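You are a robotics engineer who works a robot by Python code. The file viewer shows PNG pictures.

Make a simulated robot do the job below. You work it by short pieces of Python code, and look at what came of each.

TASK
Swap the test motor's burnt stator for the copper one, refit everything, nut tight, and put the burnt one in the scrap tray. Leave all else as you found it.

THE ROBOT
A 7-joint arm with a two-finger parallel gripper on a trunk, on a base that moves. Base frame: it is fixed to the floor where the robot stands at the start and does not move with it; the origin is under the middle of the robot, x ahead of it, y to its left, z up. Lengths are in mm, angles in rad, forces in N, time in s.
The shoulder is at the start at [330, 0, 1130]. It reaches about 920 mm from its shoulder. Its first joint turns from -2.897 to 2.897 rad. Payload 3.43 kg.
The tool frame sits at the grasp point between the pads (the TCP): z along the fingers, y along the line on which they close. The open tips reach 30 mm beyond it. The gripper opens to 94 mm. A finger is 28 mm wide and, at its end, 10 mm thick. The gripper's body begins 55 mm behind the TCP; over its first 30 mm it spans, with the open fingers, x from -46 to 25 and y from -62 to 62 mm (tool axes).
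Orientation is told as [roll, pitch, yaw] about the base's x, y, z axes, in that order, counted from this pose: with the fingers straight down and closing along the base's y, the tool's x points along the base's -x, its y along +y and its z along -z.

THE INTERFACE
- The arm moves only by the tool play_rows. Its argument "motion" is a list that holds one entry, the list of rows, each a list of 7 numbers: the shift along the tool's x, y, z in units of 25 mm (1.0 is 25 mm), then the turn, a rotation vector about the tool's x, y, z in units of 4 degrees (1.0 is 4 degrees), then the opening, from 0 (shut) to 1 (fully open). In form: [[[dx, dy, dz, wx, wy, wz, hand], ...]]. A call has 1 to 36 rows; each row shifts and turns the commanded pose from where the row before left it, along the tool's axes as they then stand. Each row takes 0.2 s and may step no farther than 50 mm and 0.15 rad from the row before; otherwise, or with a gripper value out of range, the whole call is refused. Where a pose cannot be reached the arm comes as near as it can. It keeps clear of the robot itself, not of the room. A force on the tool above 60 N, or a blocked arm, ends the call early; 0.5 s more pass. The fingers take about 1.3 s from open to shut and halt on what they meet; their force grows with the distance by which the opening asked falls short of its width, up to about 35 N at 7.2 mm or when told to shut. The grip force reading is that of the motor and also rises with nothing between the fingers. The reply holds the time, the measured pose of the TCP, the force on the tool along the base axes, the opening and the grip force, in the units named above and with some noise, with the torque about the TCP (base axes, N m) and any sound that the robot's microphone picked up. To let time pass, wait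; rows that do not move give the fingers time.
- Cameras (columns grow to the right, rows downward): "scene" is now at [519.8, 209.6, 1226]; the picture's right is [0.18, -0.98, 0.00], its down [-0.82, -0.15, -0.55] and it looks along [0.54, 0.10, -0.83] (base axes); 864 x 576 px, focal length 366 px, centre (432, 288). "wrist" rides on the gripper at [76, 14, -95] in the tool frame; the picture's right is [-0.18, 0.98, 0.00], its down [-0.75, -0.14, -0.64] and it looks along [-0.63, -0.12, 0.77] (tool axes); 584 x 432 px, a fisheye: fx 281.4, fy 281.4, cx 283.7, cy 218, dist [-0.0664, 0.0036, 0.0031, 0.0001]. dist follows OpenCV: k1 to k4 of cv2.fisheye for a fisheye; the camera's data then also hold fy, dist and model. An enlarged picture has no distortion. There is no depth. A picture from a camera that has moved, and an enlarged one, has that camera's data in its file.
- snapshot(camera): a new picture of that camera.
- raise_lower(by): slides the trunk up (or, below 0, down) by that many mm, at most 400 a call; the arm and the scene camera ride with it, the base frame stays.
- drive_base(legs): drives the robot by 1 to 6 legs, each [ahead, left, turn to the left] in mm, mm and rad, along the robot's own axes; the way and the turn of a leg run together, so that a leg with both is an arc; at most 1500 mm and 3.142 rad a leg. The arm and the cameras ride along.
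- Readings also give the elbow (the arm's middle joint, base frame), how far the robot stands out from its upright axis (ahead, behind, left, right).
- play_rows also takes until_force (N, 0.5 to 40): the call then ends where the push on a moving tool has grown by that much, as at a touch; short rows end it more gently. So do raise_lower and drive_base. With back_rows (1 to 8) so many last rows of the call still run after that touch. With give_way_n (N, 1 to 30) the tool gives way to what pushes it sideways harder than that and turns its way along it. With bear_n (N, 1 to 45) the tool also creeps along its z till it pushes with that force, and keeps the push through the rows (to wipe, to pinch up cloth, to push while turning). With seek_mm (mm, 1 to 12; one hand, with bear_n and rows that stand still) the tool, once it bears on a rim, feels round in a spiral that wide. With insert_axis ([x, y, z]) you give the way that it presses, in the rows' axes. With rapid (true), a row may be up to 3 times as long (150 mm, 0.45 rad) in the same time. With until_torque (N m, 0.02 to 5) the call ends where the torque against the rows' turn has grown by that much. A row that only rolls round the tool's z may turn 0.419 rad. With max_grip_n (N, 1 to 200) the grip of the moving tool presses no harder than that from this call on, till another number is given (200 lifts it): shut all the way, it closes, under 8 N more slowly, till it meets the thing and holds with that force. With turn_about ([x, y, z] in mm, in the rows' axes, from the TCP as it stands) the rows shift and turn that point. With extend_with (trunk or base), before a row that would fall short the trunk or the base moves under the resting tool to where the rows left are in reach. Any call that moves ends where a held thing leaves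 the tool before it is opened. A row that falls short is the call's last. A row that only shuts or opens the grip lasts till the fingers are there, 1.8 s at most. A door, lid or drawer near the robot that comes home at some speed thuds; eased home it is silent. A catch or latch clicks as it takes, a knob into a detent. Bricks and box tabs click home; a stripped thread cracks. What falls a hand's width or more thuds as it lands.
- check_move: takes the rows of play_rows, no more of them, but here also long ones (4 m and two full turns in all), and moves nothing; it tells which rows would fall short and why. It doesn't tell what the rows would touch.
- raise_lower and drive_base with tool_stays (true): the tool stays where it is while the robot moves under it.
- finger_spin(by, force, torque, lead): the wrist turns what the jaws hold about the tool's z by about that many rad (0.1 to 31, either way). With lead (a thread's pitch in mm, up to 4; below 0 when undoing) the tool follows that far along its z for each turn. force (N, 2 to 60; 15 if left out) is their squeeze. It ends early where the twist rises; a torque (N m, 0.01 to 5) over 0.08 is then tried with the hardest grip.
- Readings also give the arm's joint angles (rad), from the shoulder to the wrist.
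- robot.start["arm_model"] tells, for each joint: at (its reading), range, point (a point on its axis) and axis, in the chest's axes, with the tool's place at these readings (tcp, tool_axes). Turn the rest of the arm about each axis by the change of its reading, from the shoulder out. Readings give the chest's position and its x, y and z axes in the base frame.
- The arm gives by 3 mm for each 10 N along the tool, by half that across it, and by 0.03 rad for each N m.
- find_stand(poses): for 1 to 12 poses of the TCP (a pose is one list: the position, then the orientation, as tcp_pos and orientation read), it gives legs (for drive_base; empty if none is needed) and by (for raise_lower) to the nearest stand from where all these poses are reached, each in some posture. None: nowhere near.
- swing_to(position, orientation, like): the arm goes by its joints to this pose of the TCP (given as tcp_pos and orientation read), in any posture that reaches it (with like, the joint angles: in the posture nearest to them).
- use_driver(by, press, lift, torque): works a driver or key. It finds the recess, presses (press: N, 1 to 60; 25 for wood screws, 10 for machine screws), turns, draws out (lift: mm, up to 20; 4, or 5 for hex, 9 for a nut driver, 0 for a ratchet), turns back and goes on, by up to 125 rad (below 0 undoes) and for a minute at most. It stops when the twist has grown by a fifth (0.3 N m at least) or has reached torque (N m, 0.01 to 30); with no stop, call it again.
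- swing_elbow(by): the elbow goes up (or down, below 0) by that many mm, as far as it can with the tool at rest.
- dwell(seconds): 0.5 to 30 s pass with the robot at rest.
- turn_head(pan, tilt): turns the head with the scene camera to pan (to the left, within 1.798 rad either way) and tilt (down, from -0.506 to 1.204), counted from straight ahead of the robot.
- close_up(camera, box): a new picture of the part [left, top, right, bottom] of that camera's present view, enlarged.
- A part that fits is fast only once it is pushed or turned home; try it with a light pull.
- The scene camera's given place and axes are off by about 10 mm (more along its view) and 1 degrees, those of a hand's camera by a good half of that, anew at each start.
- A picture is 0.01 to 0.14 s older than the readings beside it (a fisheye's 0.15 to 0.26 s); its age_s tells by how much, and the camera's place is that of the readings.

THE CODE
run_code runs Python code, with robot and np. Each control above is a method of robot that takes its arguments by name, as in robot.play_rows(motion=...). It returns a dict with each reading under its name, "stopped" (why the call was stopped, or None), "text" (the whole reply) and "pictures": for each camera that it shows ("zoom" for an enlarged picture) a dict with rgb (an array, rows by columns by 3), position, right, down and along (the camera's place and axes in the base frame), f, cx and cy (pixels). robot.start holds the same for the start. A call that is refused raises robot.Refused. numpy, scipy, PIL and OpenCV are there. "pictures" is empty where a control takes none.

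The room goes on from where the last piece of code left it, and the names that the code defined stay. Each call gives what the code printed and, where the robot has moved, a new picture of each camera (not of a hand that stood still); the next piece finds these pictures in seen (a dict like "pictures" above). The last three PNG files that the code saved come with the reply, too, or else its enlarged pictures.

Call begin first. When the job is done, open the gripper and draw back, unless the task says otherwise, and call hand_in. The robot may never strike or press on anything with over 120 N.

Request:
begin()

```text
The code runs in /workdir/runs/start0.
clock: 0.0
tcp_pos: [387.4, 382.6, 979.8]
orientation: [-0.001, -0.001, 0.0]
contact_force: [0.7, -0.3, -0.5]
torque: [0.0, -0.03, -0.03]
grip_width: 93.9
grip_force: 0.0
joint angles: [-2.335, 1.314, 1.197, 1.984, -1.471, -2.011, 0.422]
elbow: [102.7, 287.0, 1047.8]
trunk travel left (down, up): [-325.0, 285.0]
robot x, y, heading: [0.3, -0.5, 0.002]
stands out: [548.0, 450.0, 494.0, 290.0]
chest position: [331.1, 0.8, 1128.7]
chest axes: [[1.0, 0.0, -0.0001], [0.0, 1.0, -0.0001], [0.0001, 0.0001, 1.0]]
head pan, tilt: [0.183, 0.984]
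at 0 s; pictures: scene, wrist
```

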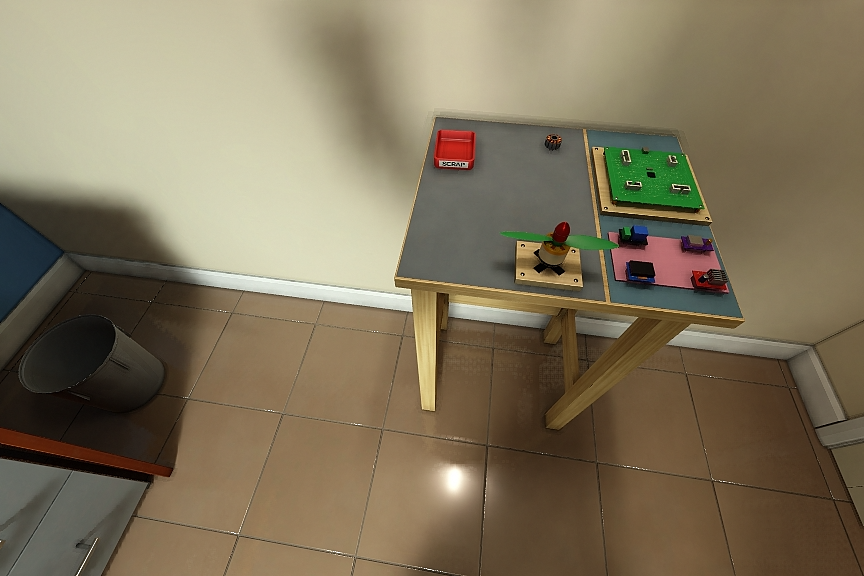

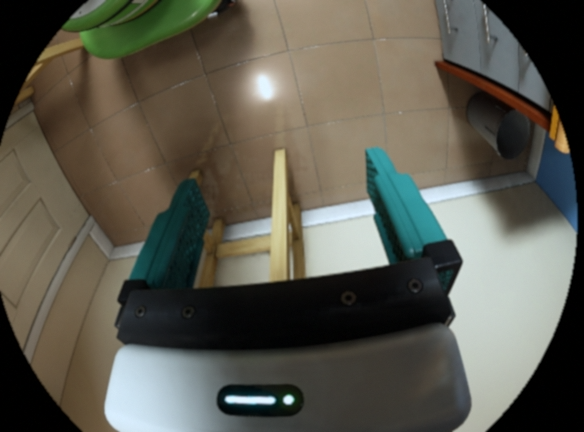

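```python
from PIL import Image
print(robot.start.keys())
print(robot.start['arm_model'])
for k,v in robot.start['pictures'].items():
    print(k,{a:b for a,b in v.items() if a!='rgb'})
def save(p,name):
    Image.fromarray(np.asarray(p['rgb']).astype(np.uint8)).save(name)
r=robot.close_up(camera='scene',box=[485,195,629,291]); save(r['pictures']['zoom'],'a.png')
print({a:b for a,b in r['pictures']['zoom'].items() if a!='rgb'}, r['pictures']['zoom']['rgb'].shape)
r=robot.close_up(camera='scene',box=[481,100,625,196]); save(r['pictures']['zoom'],'b.png')
r=robot.close_up(camera='scene',box=[380,90,770,350]); save(r['pictures']['zoom'],'c.png')
```

```text
dict_keys(['stopped', 'text', 'clock', 'tcp_pos', 'orientation', 'contact_force', 'torque', 'grip_width', 'grip_force', 'joint angles', 'elbow', 'trunk travel left (down, up)', 'robot x, y, heading', 'stands out', 'chest position', 'chest axes', 'head pan, tilt', 'pictures', 'arm_model'])
{'at': [-2.3356, 1.31458, 1.19764, 1.98374, -1.47114, -2.00992, 0.42237], 'range': [[-2.86234, 2.86234], [-1.15192, 2.16421], [-2.56563, 2.56563], [0.03491, 2.56563], [-2.86234, 2.86234], [-2.00713, 2.00713], [-3.00197, 3.00197]], 'point': [[-0.1, -0.2, 100.2], [-0.1, -0.2, 0.2], [-74.6, 77.5, -28.0], [-225.8, 285.5, -80.5], [-152.7, 359.3, -39.2], [58.5, 383.4, 55.8], [58.5, 383.4, -14.2]], 'axis': [[0.0001, 0.0001, -1.0], [0.7215, 0.6924, 0.0001], [-0.6698, 0.698, -0.2534], [0.4264, 0.0822, -0.9008], [0.8256, 0.3715, 0.4248], [0.4101, -0.912, 0.0005], [-0.0003, -0.0006, -1.0]], 'slides': [False, False, False, False, False, False, False], 'tcp': [58.4, 383.3, -149.2], 'tool_axes': [[-1.0, -0.0003, 0.0003], [-0.0003, 1.0, -0.0006], [-0.0003, -0.0006, -1.0]]}
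scene {'position': array([ 519.8,  209.6, 1226. ]), 'right': array([ 1.822e-01, -9.833e-01,  1.000e-04]), 'down': array([-0.8186, -0.1518, -0.5539]), 'along': array([ 0.5447,  0.1008, -0.8326]), 'f': 365.8, 'cx': 432.0, 'cy': 288.0, 'age_s': 0.087}
wrist {'position': array([ 312.2,  397.7, 1074.4]), 'right': array([ 0.1841,  0.983 , -0.0023]), 'down': array([ 0.7542, -0.1397,  0.6417]), 'along': array([ 0.6304, -0.1198, -0.7669]), 'f': 281.4, 'cx': 283.7, 'cy': 218.0, 'fy': 281.4, 'dist': array([-0.0664,  0.0036,  0.0031,  0.0001]), 'model': 'fisheye', 'age_s': 0.172}
{'position': array([ 519.8,  209.6, 1226. ]), 'right': array([ 1.822e-01, -9.833e-01,  1.000e-04]), 'down': array([-0.8186, -0.1518, -0.5539]), 'along': array([ 0.5447,  0.1008, -0.8326]), 'f': 2194.7, 'cx': -318.0, 'cy': 558.0, 'age_s': 0.087} (576, 864, 3)
at 0 s; pictures: a.png, b.png, c.png
```

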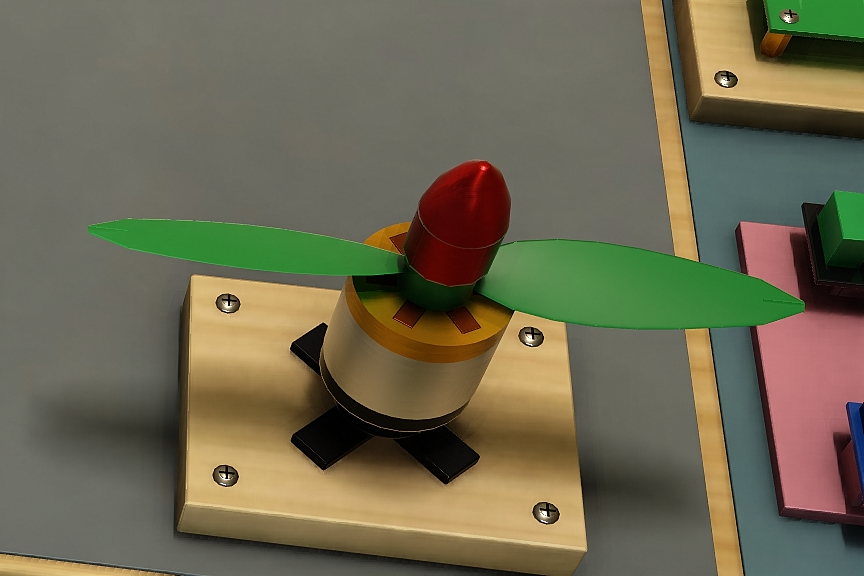

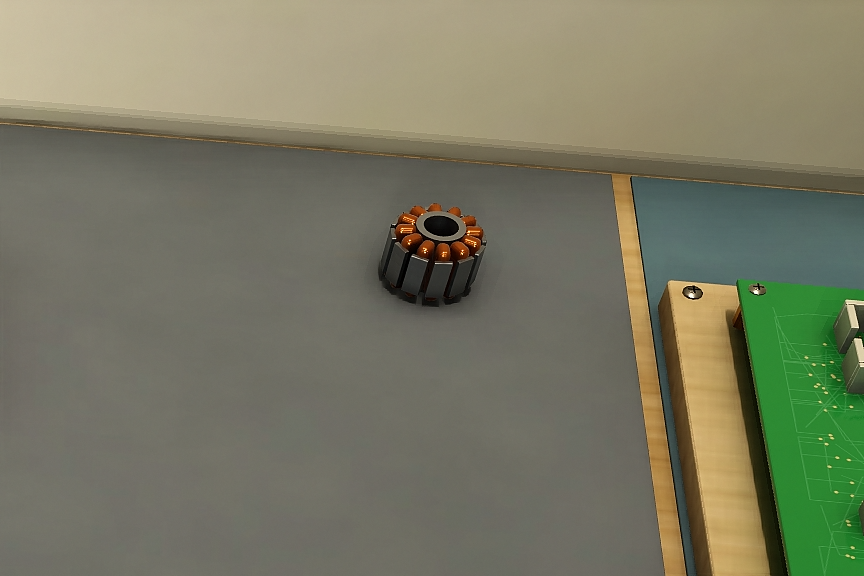

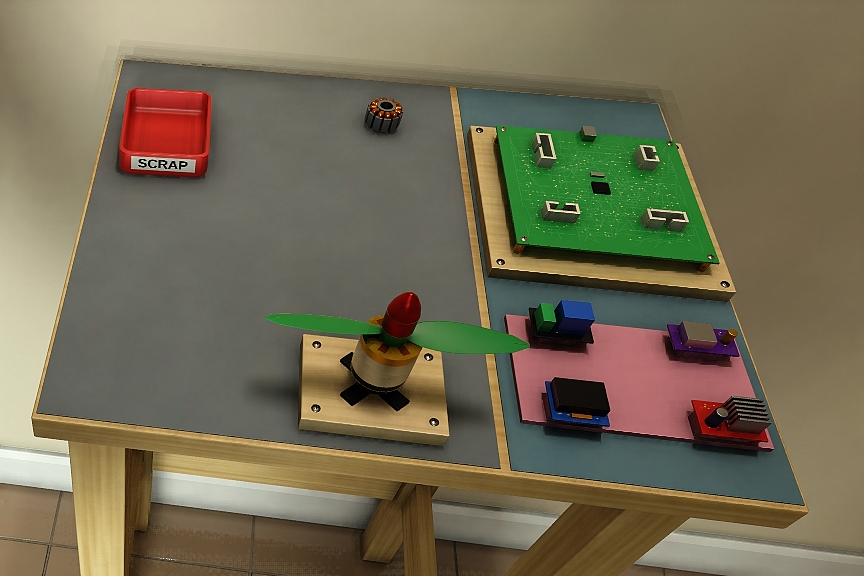

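```python
import cv2, time
from scipy.spatial.transform import Rotation as Rot
np.set_printoptions(precision=3, suppress=True, linewidth=150)
R0=np.diag([-1.,1,-1])
def ori2R(o): return Rot.from_euler('xyz',o).as_matrix()@R0
def R2ori(R): return Rot.from_matrix(R@R0.T).as_euler('xyz')
def ray(p,u,v):
    if p.get('model')=='fisheye':
        K=np.array([[p['f'],0,p['cx']],[0,p['fy'],p['cy']],[0,0,1.]])
        x,y=cv2.fisheye.undistortPoints(np.array([[[u,v]]],float),K,np.array(p['dist'],float).reshape(4,1))[0,0]
    else:
        x=(u-p['cx'])/p['f']; y=(v-p['cy'])/p['f']
    d=np.array(p['along'])+x*np.array(p['right'])+y*np.array(p['down'])
    return np.array(p['position'],float), d/np.linalg.norm(d)
def onz(p,u,v,z):
    o,d=ray(p,u,v); return o+d*(z-o[2])/d[2]
def proj(p,P):
    P=np.atleast_2d(np.array(P,float))-np.array(p['position'])
    c=np.stack([P@np.array(p['right']),P@np.array(p['down']),P@np.array(p['along'])],1)
    if p.get('model')=='fisheye':
        r=np.hypot(c[:,0],c[:,1]); th=np.arctan2(r,c[:,2]); k=p['dist']
        td=th*(1+k[0]*th**2+k[1]*th**4+k[2]*th**6+k[3]*th**8)
        return np.stack([p['cx']+p['f']*td*c[:,0]/r,p['cy']+p['fy']*td*c[:,1]/r],1)
    return np.stack([p['cx']+p['f']*c[:,0]/c[:,2],p['cy']+p['f']*c[:,1]/c[:,2]],1)
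def tri(obs):
    A=np.zeros((3,3));b=np.zeros(3);rs=[]
    for p,u,v in obs:
        o,d=ray(p,u,v);M=np.eye(3)-np.outer(d,d);A+=M;b+=M@o;rs.append((M,o))
    X=np.linalg.solve(A,b)
    return X,[round(float(np.linalg.norm(M@(X-o))),2) for M,o in rs]
def zoom(cam,box,name=None):
    r=robot.close_up(camera=cam,box=[int(round(b)) for b in box]); p=r['pictures']['zoom']
    if name: save(p,name)
    return p
def show(r):
    print({k:(np.round(r[k],3).tolist() if not isinstance(r[k],(str,type(None))) else r[k]) for k in ['clock','tcp_pos','orientation','contact_force','torque','grip_width','grip_force','stopped'] if k in r})
zA=zoom('scene',[485,195,629,291]); zB=zoom('scene',[481,100,625,196]); zC=zoom('scene',[380,90,770,350])
r=robot.raise_lower(by=200)
print(r['text'])
```

```text
clock: 3.0
tcp_pos: [388.7, 383.7, 1179.7]
orientation: [-0.001, -0.001, 0.0]
contact_force: [-0.1, -0.1, 0.6]
torque: [0.02, 0.01, 0.0]
grip_width: 93.9
grip_force: 0.0
joint angles: [-2.335, 1.319, 1.197, 1.983, -1.477, -2.009, 0.421]
elbow: [106.5, 285.4, 1250.0]
trunk travel left (down, up): [-525.0, 85.0]
robot x, y, heading: [0.3, -0.5, 0.002]
stands out: [548.0, 450.0, 494.0, 290.0]
chest position: [330.1, 0.5, 1327.1]
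chest axes: [[1.0, 0.0, 0.0], [0.0, 1.0, -0.0001], [0.0, 0.0001, 1.0]]
head pan, tilt: [0.183, 0.984]
at 3 s; pictures: scene, wrist, 005_zoom.png, 006_zoom.png, 007_zoom.png
```

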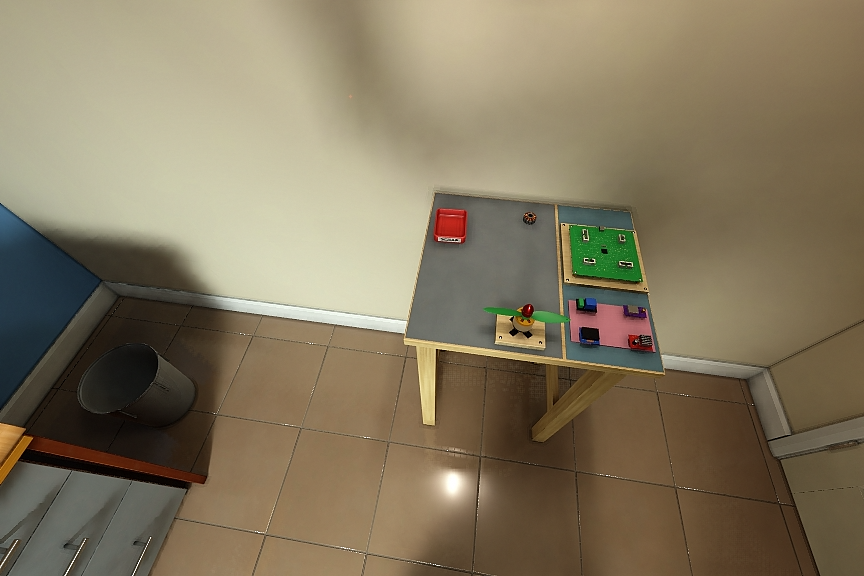

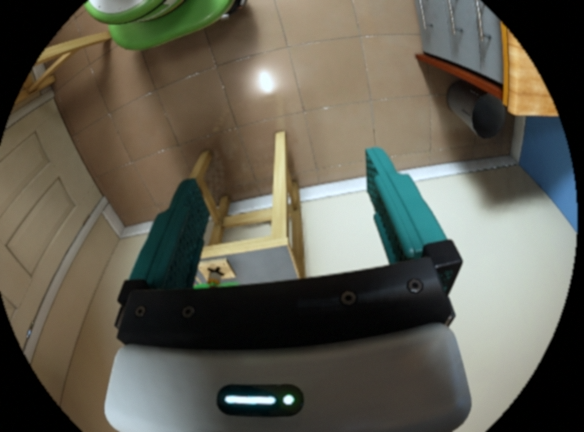

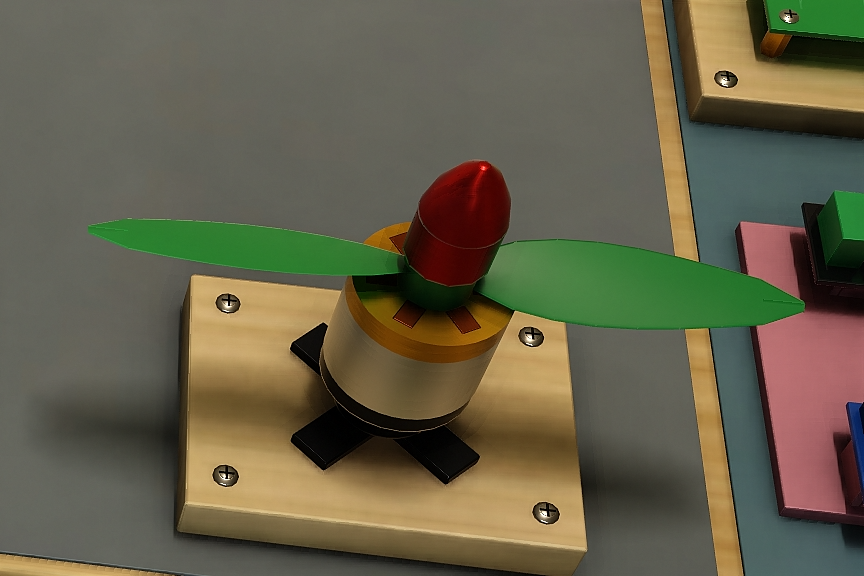

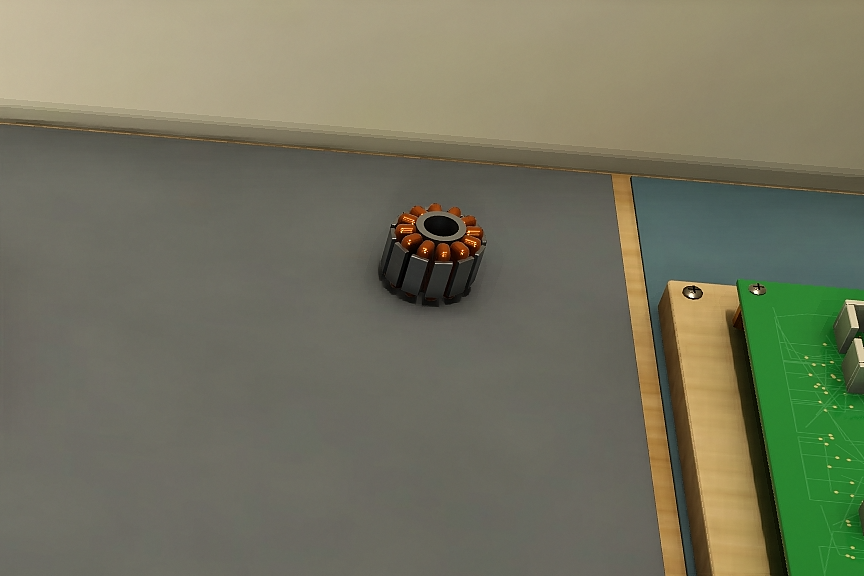

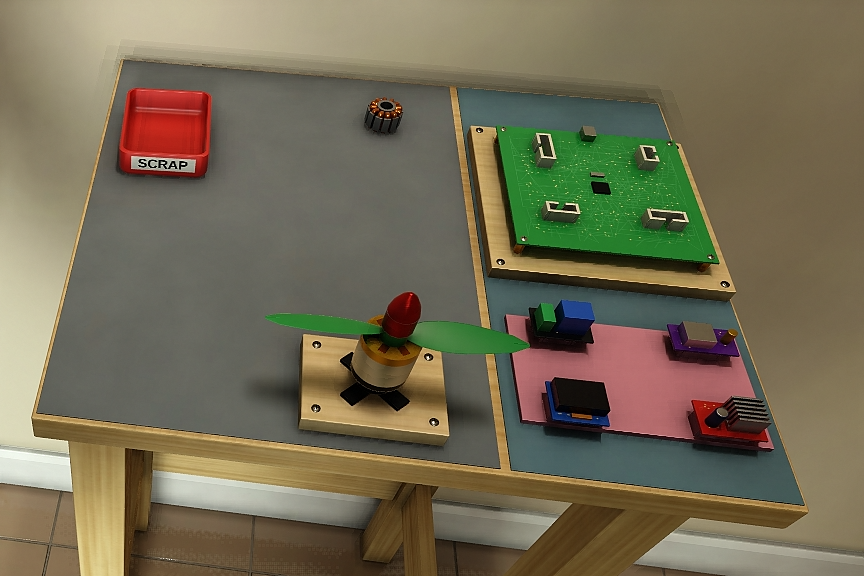

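```python
zA2=zoom('scene',[455,275,599,371],'a.png'); zB2=zoom('scene',[425,175,569,271],'b.png'); zC2=zoom('scene',[380,170,710,390],'c.png')
```

```text
at 3 s; pictures: a.png, b.png, c.png
```

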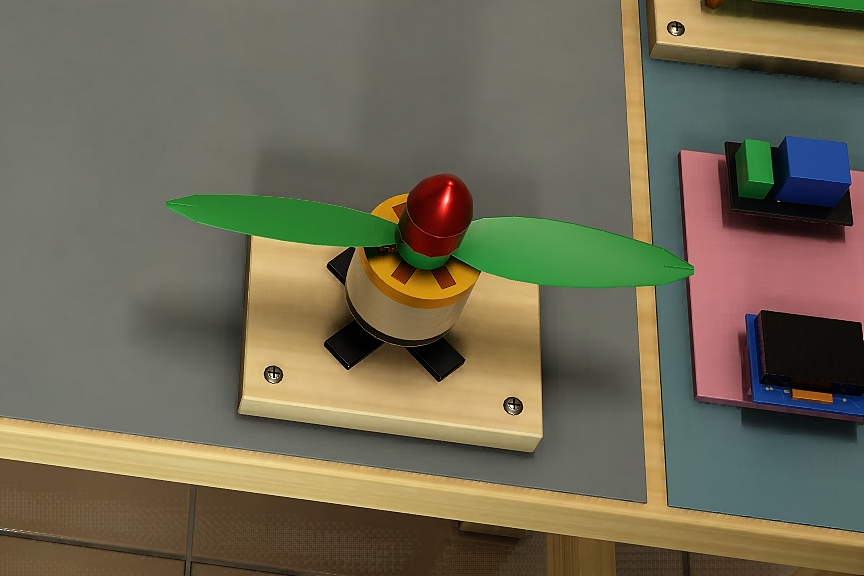

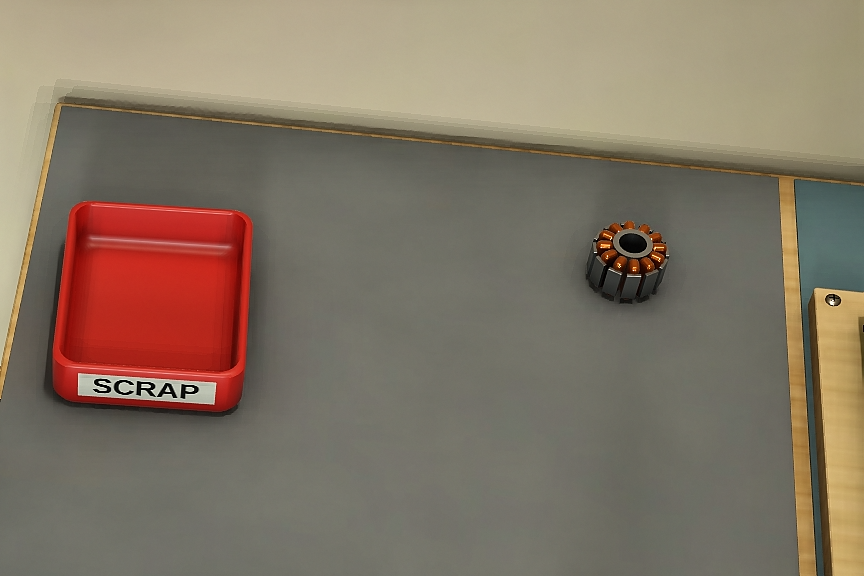

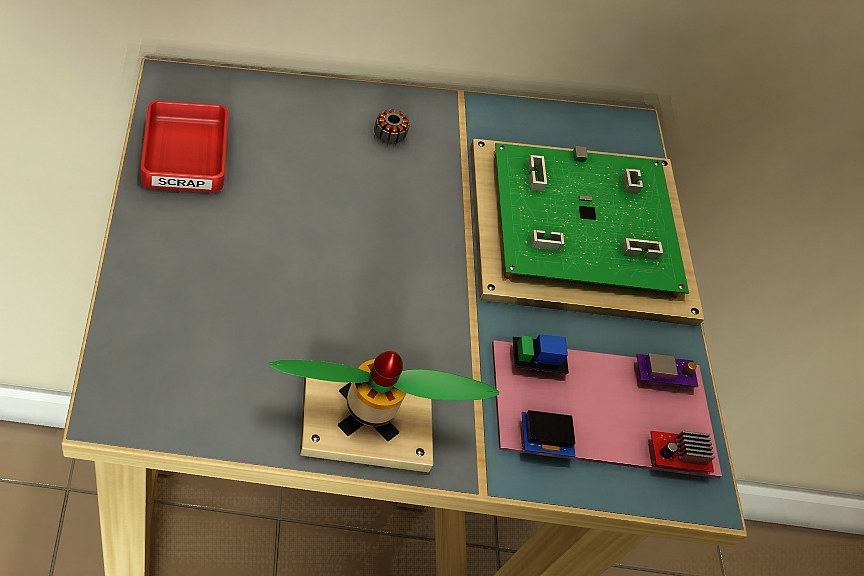

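```python
for n,o in dict(
 screwFL=[(zA,226,475),(zA2,273,374)],screwFR=[(zA,546,512),(zA2,513,405)],
 tipL=[(zA,89,229),(zA2,166,204)],tipR=[(zA,804,306),(zA2,694,269)],
 nuttip=[(zA,483,165),(zA2,449,181)],
 boardFLtop=[(zA,183,501),(zA2,241,400)],boardFLbot=[(zA,177,531),(zA2,238,414)],
 stator=[(zB,441,225),(zB2,632,243)],
 tabFL=[(zC,33,416),(zC2,63,441)],tabBL=[(zC,122,60),(zC2,144,57)],tabFR=[(zC,808,512),(zC2,746,535)],
 trayBL=[(zC,130,91),(zC2,150,102)],trayBR=[(zC,210,93),(zC2,227,107)],trayFL=[(zC,121,149),(zC2,142,170)],trayFR=[(zC,207,154),(zC2,223,176)],
).items(): print(n,*tri(o))
```

```text
screwFL [833.453 140.187 815.918] [0.1, 0.1]
screwFR [836.617  67.884 815.423] [0.13, 0.13]
tipL [857.856 181.168 864.629] [0.09, 0.09]
tipR [864.56   28.432 863.736] [0.05, 0.05]
nuttip [860.73  105.656 896.033] [0.06, 0.06]
boardFLtop [820.646 149.852 820.738] [0.46, 0.46]
boardFLbot [823.705 148.571 804.769] [0.27, 0.27]
stator [1147.327   98.932  823.406] [0.11, 0.11]
tabFL [806.574 316.236 799.348] [0.3, 0.3]
tabBL [1213.787  331.107  797.297] [0.64, 0.64]
tabFR [ 821.778 -153.361  800.706] [0.26, 0.26]
trayBL [1131.456  310.313  821.264] [0.07, 0.07]
trayBR [1131.102  242.892  827.675] [0.44, 0.44]
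trayFL [1045.75   302.221  827.986] [0.21, 0.21]
trayFR [1050.665  235.734  828.867] [0.45, 0.45]
at 3 s; pictures: none, as the robot has not moved
```

```python
poses=[[861,105,830,0,0,0],[861,105,980,0,0,0],[1147,99,815,0,0,0],[1147,99,920,0,0,0],[1090,272,830,0,0,0],[1090,272,920,0,0,0],[950,250,815,0,0,0]]
r=robot.find_stand(poses=poses); print(r['text'])
r=robot.raise_lower(by=-400); show(r)
r=robot.turn_head(pan=-0.2,tilt=0.45); print(r['text'])
```

```text
legs: [[300.0, 0.0, 0.0]]
by: -100.0
{'clock': 8.5, 'tcp_pos': [389.1, 383.1, 780.3], 'orientation': [-0.001, 0.001, 0.0], 'contact_force': [-0.1, 0.4, -0.1], 'torque': [-0.04, 0.0, 0.02], 'grip_width': 93.9, 'grip_force': 0.0, 'stopped': None}
clock: 9.9
tcp_pos: [389.1, 383.1, 780.2]
orientation: [-0.001, -0.001, 0.0]
contact_force: [-0.2, 0.3, 1.1]
torque: [0.02, 0.01, 0.0]
grip_width: 93.9
grip_force: 0.2
joint angles: [-2.335, 1.311, 1.199, 1.984, -1.468, -2.011, 0.424]
elbow: [105.2, 283.7, 850.3]
trunk travel left (down, up): [-125.0, 485.0]
robot x, y, heading: [0.3, -0.5, 0.002]
stands out: [551.0, 450.0, 494.0, 290.0]
chest position: [329.9, -0.0, 930.7]
chest axes: [[1.0, 0.0, -0.0001], [0.0, 1.0, -0.0001], [0.0001, 0.0001, 1.0]]
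head pan, tilt: [-0.202, 0.452]
at 10 s; pictures: scene, wrist
```

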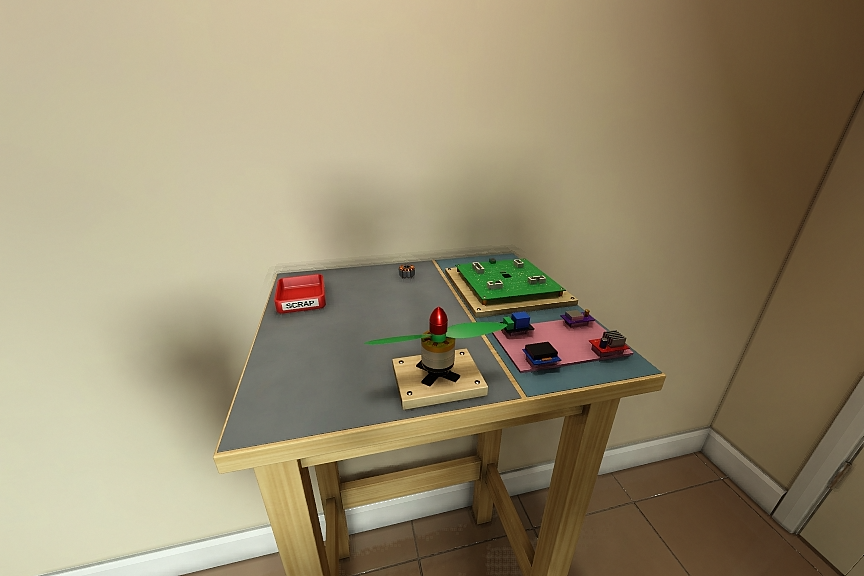

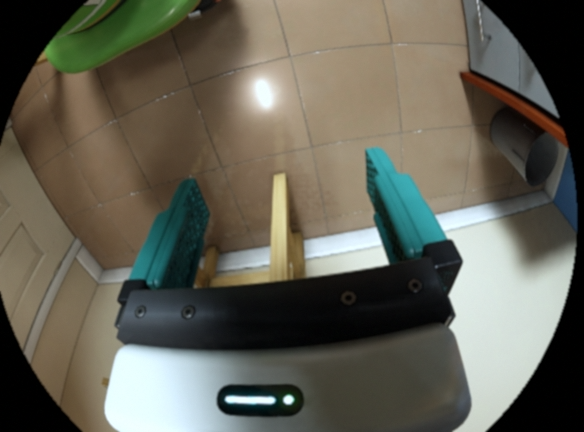

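```python
zA3=zoom('scene',[366,300,510,396],'a.png')
print({a:b for a,b in zA3.items() if a!='rgb'})
r=robot.raise_lower(by=-110); show(r)
p=robot.snapshot(camera='scene')['pictures']['scene']
u,v=proj(p,[861,105,850])[0]
zA4=zoom('scene',[u-72,v-48,u+72,v+48],'b.png')
print({a:b for a,b in zA4.items() if a!='rgb'})
u,v=proj(p,[1147,99,815])[0]
zB4=zoom('scene',[u-36,v-24,u+36,v+24],'c.png')
```

```text
{'position': array([ 545.4,  174. , 1077.8]), 'right': array([-0.2 , -0.98,  0.  ]), 'down': array([-0.427,  0.087, -0.9  ]), 'along': array([ 0.882, -0.18 , -0.436]), 'f': 2194.7, 'cx': 396.0, 'cy': -72.0, 'age_s': 0.104}
{'clock': 11.9, 'tcp_pos': [389.2, 384.0, 671.2], 'orientation': [-0.001, -0.001, 0.0], 'contact_force': [0.4, 0.2, -0.1], 'torque': [-0.02, -0.01, -0.01], 'grip_width': 93.9, 'grip_force': 0.1, 'stopped': None}
{'position': array([545.4, 174. , 968. ]), 'right': array([-0.201, -0.98 ,  0.   ]), 'down': array([-0.427,  0.087, -0.9  ]), 'along': array([ 0.882, -0.18 , -0.436]), 'f': 2194.7, 'cx': 402.0, 'cy': 510.0, 'age_s': 0.094}
at 12 s; pictures: scene, wrist, a.png, b.png, c.png
```

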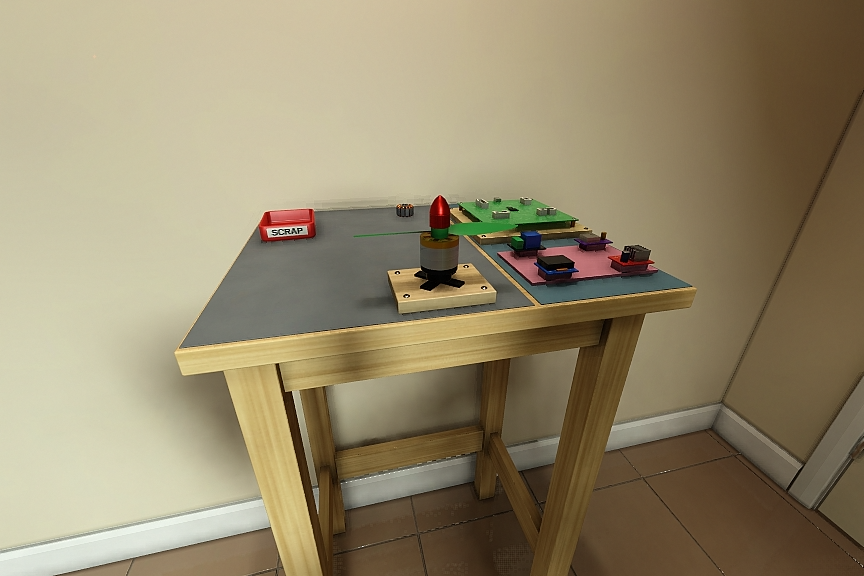

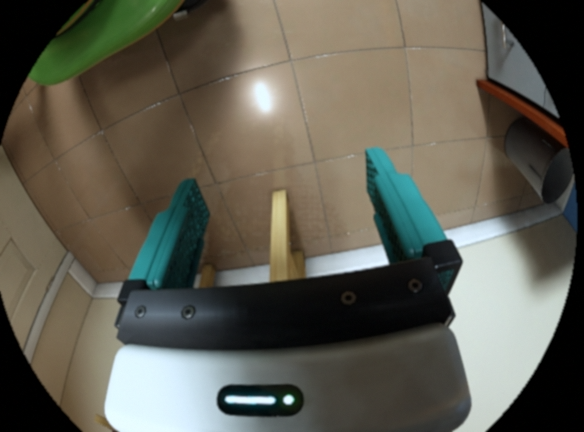

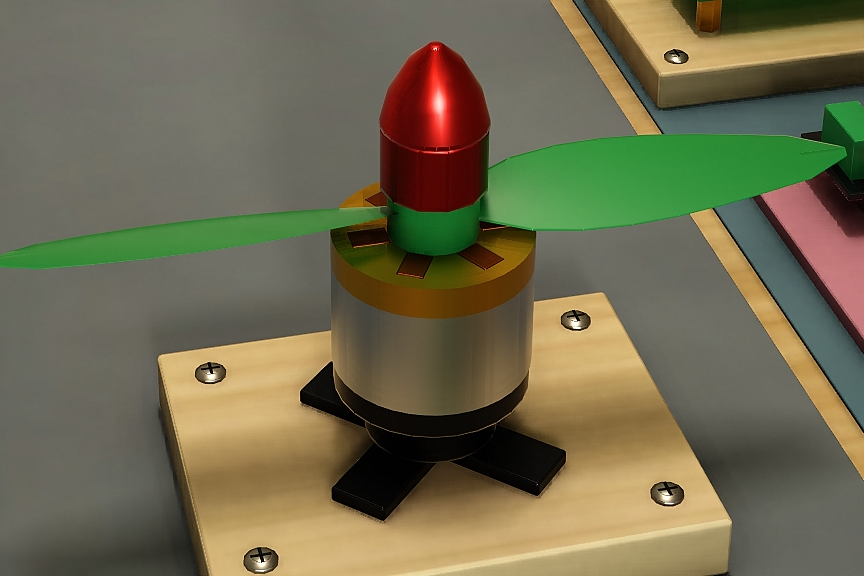

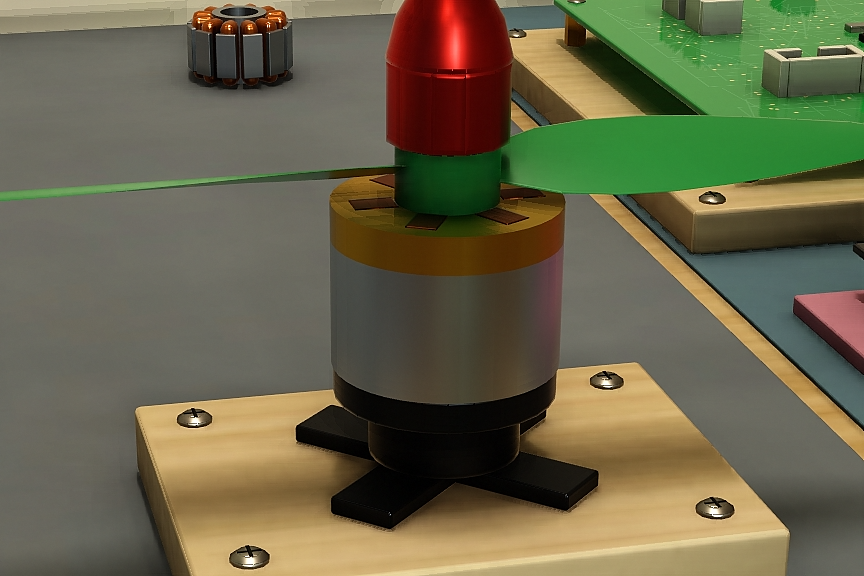

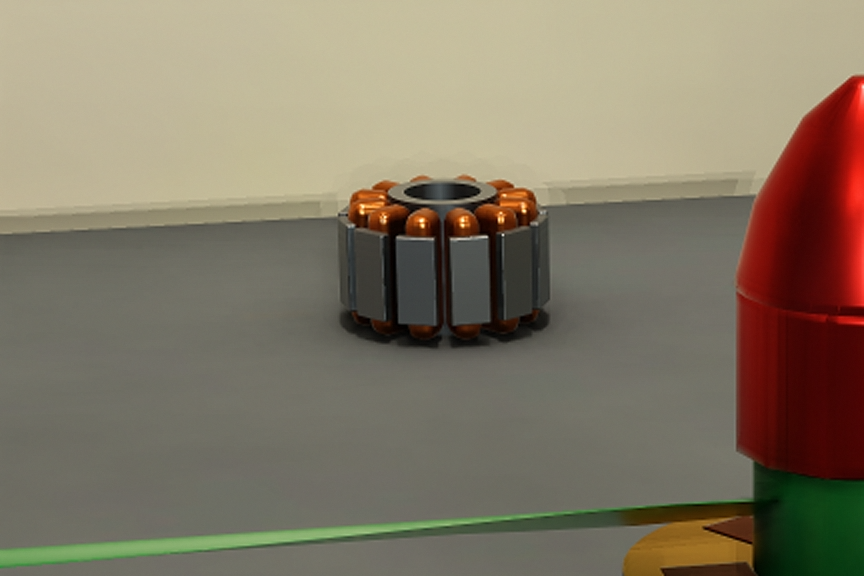

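```python
for n,o in dict(
 screwFL=[(zA,226,475),(zA2,273,374),(zA3,260,557),(zA4,249,554)],screwFR=[(zA,546,512),(zA2,513,405),(zA3,667,491),(zA4,715,505)],
 screwBL=[(zA,228,302),(zA3,210,370),(zA4,194,415)],screwBR=[(zA,531,336),(zA3,575,318),(zA4,606,377)],
 nuttip=[(zA,483,165),(zA2,449,181),(zA3,435,45),(zB4,860,78)],
 stator=[(zB,441,225),(zB2,632,243),(zB4,443,191)],
).items(): print(n,*tri(o))
def front_z(p,u,v,c,rad):
    o,d=ray(p,u,v); dd=np.hypot(*(np.array(c)-o[:2]))-rad
    return (o+d*dd/np.hypot(d[0],d[1]))[2]
c=[862,104]
def width(p,u1,u2,v,c):
    o,d1=ray(p,u1,v);o,d2=ray(p,u2,v)
    a=np.arctan2(d1[1],d1[0])-np.arctan2(d2[1],d2[0]); return 2*np.hypot(*(np.array(c)-o[:2]))*np.sin(a/2)
print('nut',width(zA4,386,511,100,c),'hub',width(zA4,395,501,175,c),'bell',width(zA4,330,564,240,c),'base',width(zA4,368,520,440,c))
for n,v,rad in [('nut shoulder',71,9.5),('nut bottom',156,9.5),('hub bottom',215,8),('bell top',237,18),('gold bottom',276,18),('silver bottom',405,18),('bell bottom',433,18),('base bottom',480,12)]:
    print(n,front_z(zA4,446,v,c,rad))
cs=[1147,99]
print('stator',width(zB4,338,550,260,cs),width(zB4,404,481,191,cs),width(zB4,388,497,191,cs),[front_z(zB4,443,v,cs,rad) for v,rad in [(191,0),(238,15),(324,15),(340,12)]])
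```

```text
screwFL [829.627 139.95  822.142] [1.49, 1.02, 0.82, 1.39]
screwFR [832.038  68.313 822.209] [1.92, 1.41, 1.25, 1.78]
screwBL [879.213 141.833 823.778] [1.69, 0.7, 1.03]
screwBR [880.97   70.758 824.123] [2.04, 0.88, 1.21]
nuttip [855.861 105.46  901.984] [2.08, 1.62, 1.56, 1.75]
stator [1140.85    99.186  828.717] [1.45, 0.93, 1.83]
nut 18.80018797130994 hub 16.190020989954785 bell 36.17940097934882 base 24.544149922546985
nut shoulder 886.4001958681984
nut bottom 873.6777020220925
hub bottom 864.0905042413542
bell top 864.0210714852003
gold bottom 857.997187324066
silver bottom 837.3501895634903
bell bottom 832.7160258314536
base bottom 822.0039761955422
stator 29.342121557011055 10.587086703747753 14.986347777964228 [np.float64(827.8331349488317), np.float64(824.9489259232851), np.float64(813.1708564547049), np.float64(810.1603361881103)]
at 12 s; pictures: none, as the robot has not moved
```

```python
r=robot.raise_lower(by=390); show(r)
r=robot.drive_base(legs=[[200,0,0]]); print(r['text'])
r=robot.turn_head(pan=-0.3,tilt=1.0); 
r=robot.find_stand(poses=poses); print(r['text'])
```

```text
{'clock': 17.3, 'tcp_pos': [388.9, 384.9, 1058.5], 'orientation': [-0.001, -0.001, 0.0], 'contact_force': [1.4, -0.2, 0.4], 'torque': [0.0, 0.01, 0.01], 'grip_width': 93.9, 'grip_force': 0.0, 'stopped': None}
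clock: 19.3
tcp_pos: [591.2, 381.6, 1059.8]
orientation: [-0.001, -0.001, -0.002]
contact_force: [-0.1, 0.1, -0.6]
torque: [-0.01, -0.03, -0.01]
grip_width: 93.9
grip_force: 0.0
joint angles: [-2.335, 1.314, 1.199, 1.984, -1.47, -2.009, 0.422]
elbow: [308.4, 285.3, 1128.4]
trunk travel left (down, up): [-406.0, 204.0]
robot x, y, heading: [204.8, 1.0, -0.001]
stands out: [551.0, 450.0, 494.0, 290.0]
chest position: [531.3, -1.3, 1210.6]
chest axes: [[1.0, -0.003, 0.0001], [0.003, 1.0, -0.0001], [-0.0001, 0.0001, 1.0]]
head pan, tilt: [-0.202, 0.45]
legs: [[75.0, 75.0, 0.0]]
by: 0.0
at 21 s; pictures: scene, wrist
```

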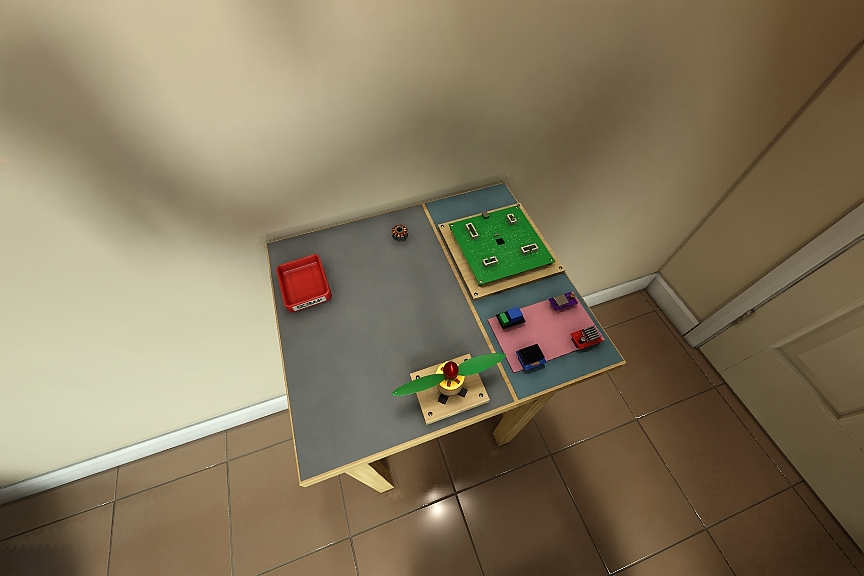

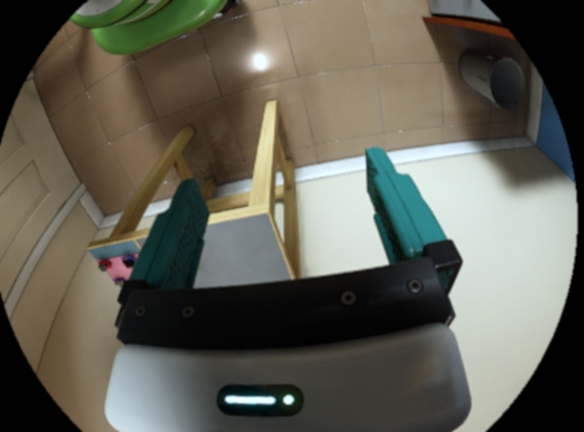

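```python
for P in poses:
    print(P, robot.find_stand(poses=[P])['text'].replace('\n',' '))
print({a:b for a,b in seen['scene'].items() if a!='rgb'})
def state():
    return robot.dwell(seconds=0.5)
def plan(p0,Ra,p1,Rb,hand,step=25,astep=0.1,n=None):
    p0=np.array(p0,float);p1=np.array(p1,float)
    rv=Rot.from_matrix(Ra.T@Rb).as_rotvec()
    if n is None: n=max(1,int(np.ceil(max(np.linalg.norm(p1-p0)/step,np.linalg.norm(rv)/astep))))
    rows=[];R=Ra.copy()
    for i in range(n):
        d=R.T@((p1-p0)/n)
        rows.append([*(d/25),*(rv/n/np.radians(4)),hand]); R=R@Rot.from_rotvec(rv/n).as_matrix()
    return [[float(x) for x in r] for r in rows]
s=state()
rows=plan(s['tcp_pos'],ori2R(s['orientation']),[861,105,1000],ori2R([0,0,0]),1)
print(robot.check_move(motion=[rows])['text'])
```

```text
[861, 105, 830, 0, 0, 0] legs: [] by: 0.0
[861, 105, 980, 0, 0, 0] legs: [] by: 0.0
[1147, 99, 815, 0, 0, 0] legs: [[75.0, 75.0, 0.0]] by: 0.0
[1147, 99, 920, 0, 0, 0] legs: [[75.0, 0.0, 0.0]] by: 0.0
[1090, 272, 830, 0, 0, 0] legs: [[75.0, 75.0, 0.0]] by: 0.0
[1090, 272, 920, 0, 0, 0] legs: [[75.0, 0.0, 0.0]] by: 0.0
[950, 250, 815, 0, 0, 0] legs: [] by: 0.0
{'position': array([ 717.7,  170.3, 1305.3]), 'right': array([-0.3  , -0.954,  0.   ]), 'down': array([-0.803,  0.252, -0.54 ]), 'along': array([ 0.516, -0.162, -0.841]), 'f': 365.8, 'cx': 432.0, 'cy': 288.0, 'age_s': 0.09}
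every row is in reach
at 21 s; pictures: scene, wrist
```

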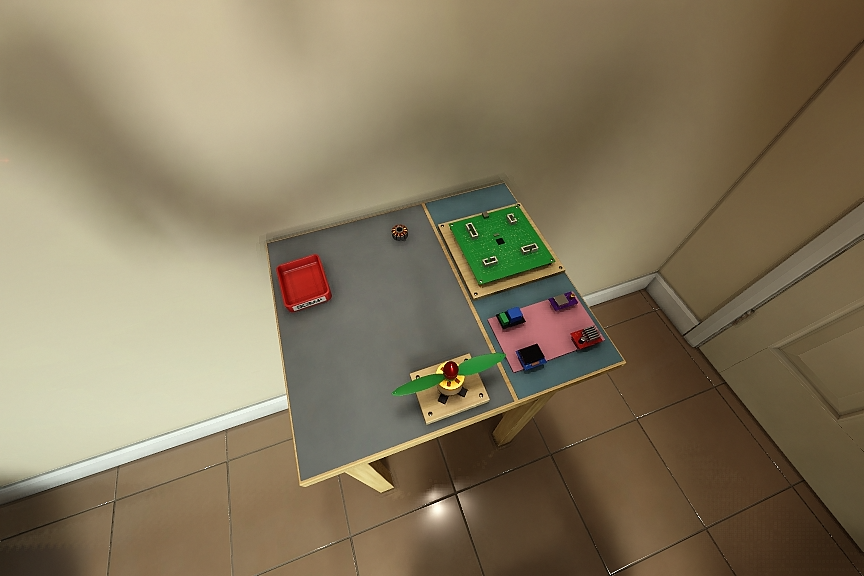

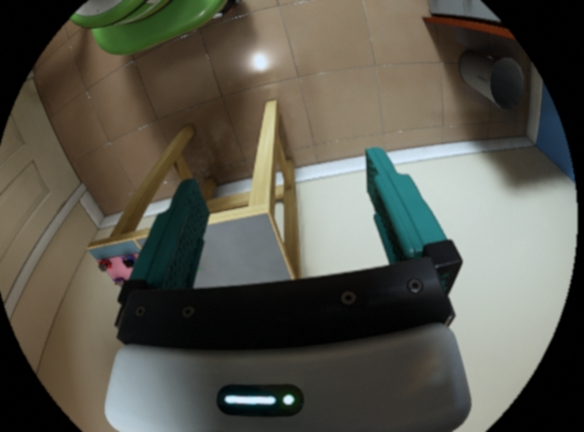

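```python
r=robot.play_rows(motion=[rows]); print(r['text'])
s=r
for P in [[1147,99,830],[1147,99,920],[1090,272,840]]:
    rows=plan(s['tcp_pos'],ori2R(s['orientation']),P,ori2R([0,0,0]),1)
    print(P,robot.check_move(motion=[rows])['text'])
```

```text
clock: 24.2
tcp_pos: [781.9, 189.5, 1016.3]
orientation: [-0.002, 0.0, -0.005]
contact_force: [-1.2, -0.2, -0.5]
torque: [-0.01, 0.01, 0.01]
grip_width: 93.9
grip_force: 0.1
joint angles: [-1.737, 1.581, 1.503, 2.236, -1.621, -1.616, -0.501]
elbow: [506.9, 370.4, 1204.5]
joints allow a turn about the tool's z of: [3.491, -2.443]
trunk travel left (down, up): [-393.0, 217.0]
robot x, y, heading: [204.5, 0.9, -0.001]
stands out: [656.0, 450.0, 441.0, 290.0]
chest position: [531.4, -1.2, 1197.7]
chest axes: [[1.0, -0.0032, -0.0003], [0.0032, 1.0, -0.0001], [0.0003, 0.0001, 1.0]]
head pan, tilt: [-0.302, 1.0]
stops so far: 1
stopped in row 13: the arm was blocked (arm near the robot's body); the commanded pose is now the measured one
[1147, 99, 830] every row is in reach
[1147, 99, 920] every row is in reach
[1090, 272, 840] every row is in reach
at 24 s; pictures: scene, wrist
```

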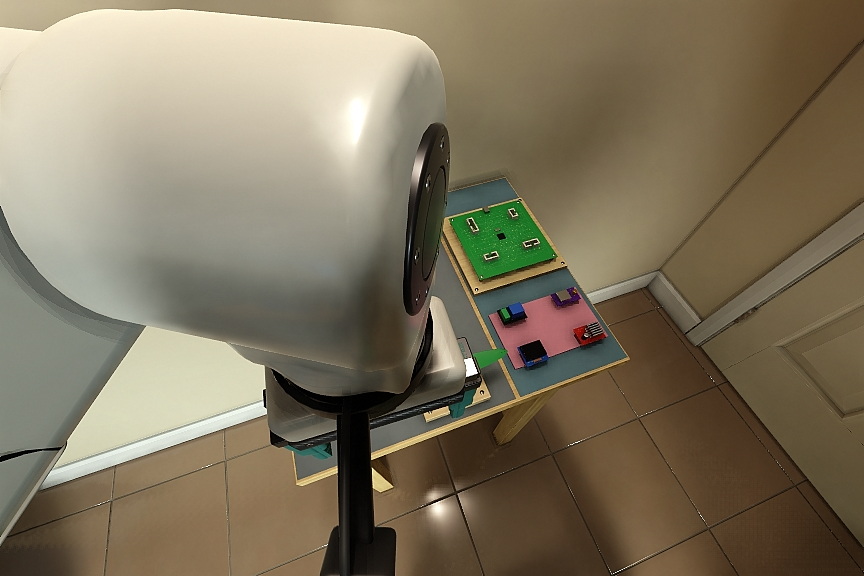

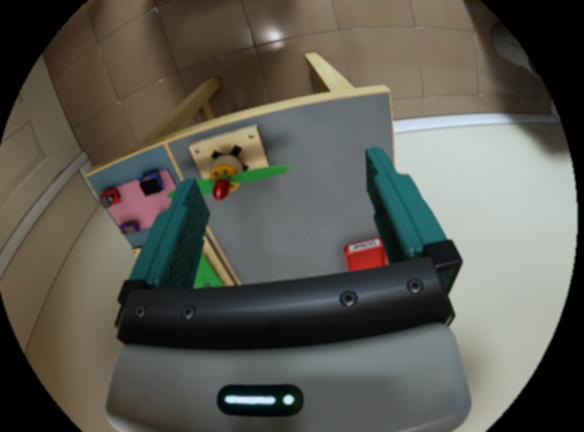

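```python
last={'s':r}
def cur():
    return last['s']
def run(rows,**kw):
    r=robot.play_rows(motion=[rows],**kw); last['s']=r
    return r
def goto(P,o=(0,0,0),hand=1,step=25,astep=0.1,n=None,settle=0,**kw):
    s=last['s']
    rows=plan(s['tcp_pos'],ori2R(s['orientation']),P,ori2R(o),hand,step,astep,n)
    rows+= [[0,0,0,0,0,0,hand]]*settle
    r=run(rows,**kw)
    if r['stopped']: print('STOPPED',r['stopped'])
    return r
r=goto([860,190,975],step=15); show(r)
r=robot.raise_lower(by=90,tool_stays=True); last['s']=r; print(r['text'])
```

```text
{'clock': 25.9, 'tcp_pos': [861.0, 189.7, 975.5], 'orientation': [-0.002, 0.002, -0.003], 'contact_force': [0.2, 0.1, 0.3], 'torque': [-0.03, -0.01, -0.01], 'grip_width': 93.9, 'grip_force': 0.1, 'stopped': None}
clock: 27.9
tcp_pos: [860.1, 191.7, 975.0]
orientation: [0.0, 0.003, 0.006]
contact_force: [-0.1, 0.8, -0.1]
torque: [0.0, -0.04, 0.0]
grip_width: 93.9
grip_force: 0.0
joint angles: [-1.546, 1.353, 1.719, 1.972, -1.312, -1.524, -0.457]
elbow: [577.4, 358.5, 1205.8]
trunk travel left (down, up): [-487.0, 123.0]
robot x, y, heading: [204.3, 1.0, -0.001]
stands out: [730.0, 450.0, 436.0, 290.0]
chest position: [532.3, -1.7, 1292.0]
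chest axes: [[1.0, -0.0029, -0.0002], [0.0029, 1.0, -0.0002], [0.0002, 0.0002, 1.0]]
head pan, tilt: [-0.302, 1.0]
stops so far: 1
at 28 s; pictures: scene, wrist
```

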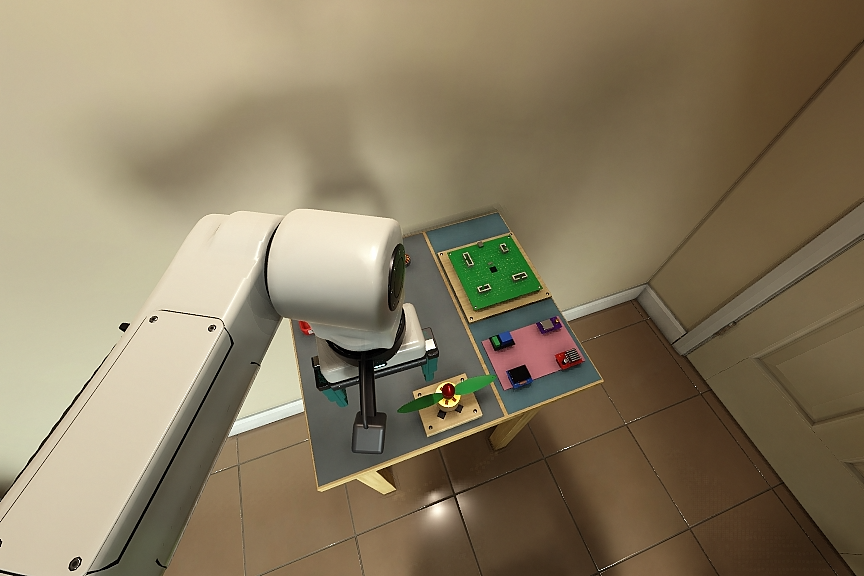

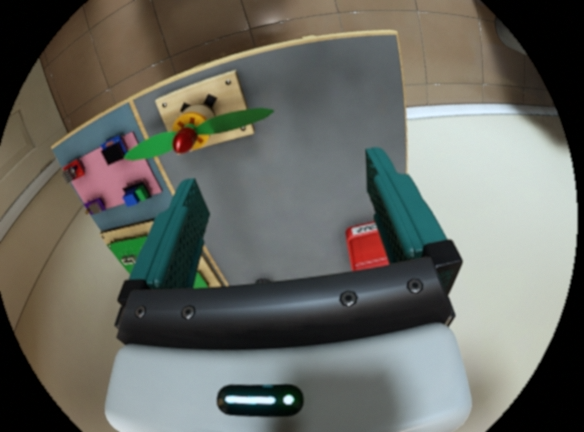

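```python
def wz(P,hw=73,name=None,cam='wrist'):
    p=robot.snapshot(camera=cam)['pictures'][cam]
    H,W=p['rgb'].shape[:2]
    u,v=proj(p,P)[0]; hh=hw*H/W
    u=np.clip(u,hw,W-hw); v=np.clip(v,hh,H-hh)
    r=robot.close_up(camera=cam,box=[int(round(b)) for b in [u-hw,v-hh,u+hw,v+hh]])
    z=dict(r['pictures']['zoom'])
    if name: save(z,name)
    return z
r=goto([835,105,965],step=15,settle=2); show(r)
for i in range(5):
    s=state(); print(s['tcp_pos'],s['orientation'],s['contact_force'])
last['s']=s
z=wz([858,105,830],90,'a.png')
print({a:b for a,b in z.items() if a!='rgb'},z['rgb'].shape)
r=robot.snapshot(camera='wrist'); print(r.keys()); print(r['text'])
```

```text
{'clock': 29.7, 'tcp_pos': [836.0, 103.5, 964.8], 'orientation': [0.0, 0.003, -0.001], 'contact_force': [0.1, -0.6, -0.9], 'torque': [0.0, -0.01, -0.01], 'grip_width': 93.9, 'grip_force': 0.0, 'stopped': None}
[836.1, 103.6, 964.8] [0.0, 0.003, -0.001] [-0.7, 0.5, 0.6]
[836.1, 103.7, 964.8] [0.0, 0.003, -0.001] [0.2, 0.0, 0.4]
[836.2, 103.7, 964.8] [0.0, 0.003, -0.001] [0.1, -0.8, 0.1]
[836.1, 103.7, 964.8] [0.0, 0.003, -0.001] [0.1, -0.2, 0.3]
[836.1, 103.7, 964.8] [0.0, 0.003, -0.001] [-0.2, -0.1, -0.2]
{'position': array([ 758.7,  118.3, 1059.2]), 'right': array([ 0.187,  0.982, -0.001]), 'down': array([ 0.754, -0.143,  0.641]), 'along': array([ 0.63 , -0.121, -0.767]), 'f': 770.4, 'cx': 269.1, 'cy': 548.1, 'age_s': 0.202} (584, 584, 3)
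dict_keys(['stopped', 'text', 'taken', 'pictures'])
taken
at 32 s; pictures: scene, wrist, a.png
```

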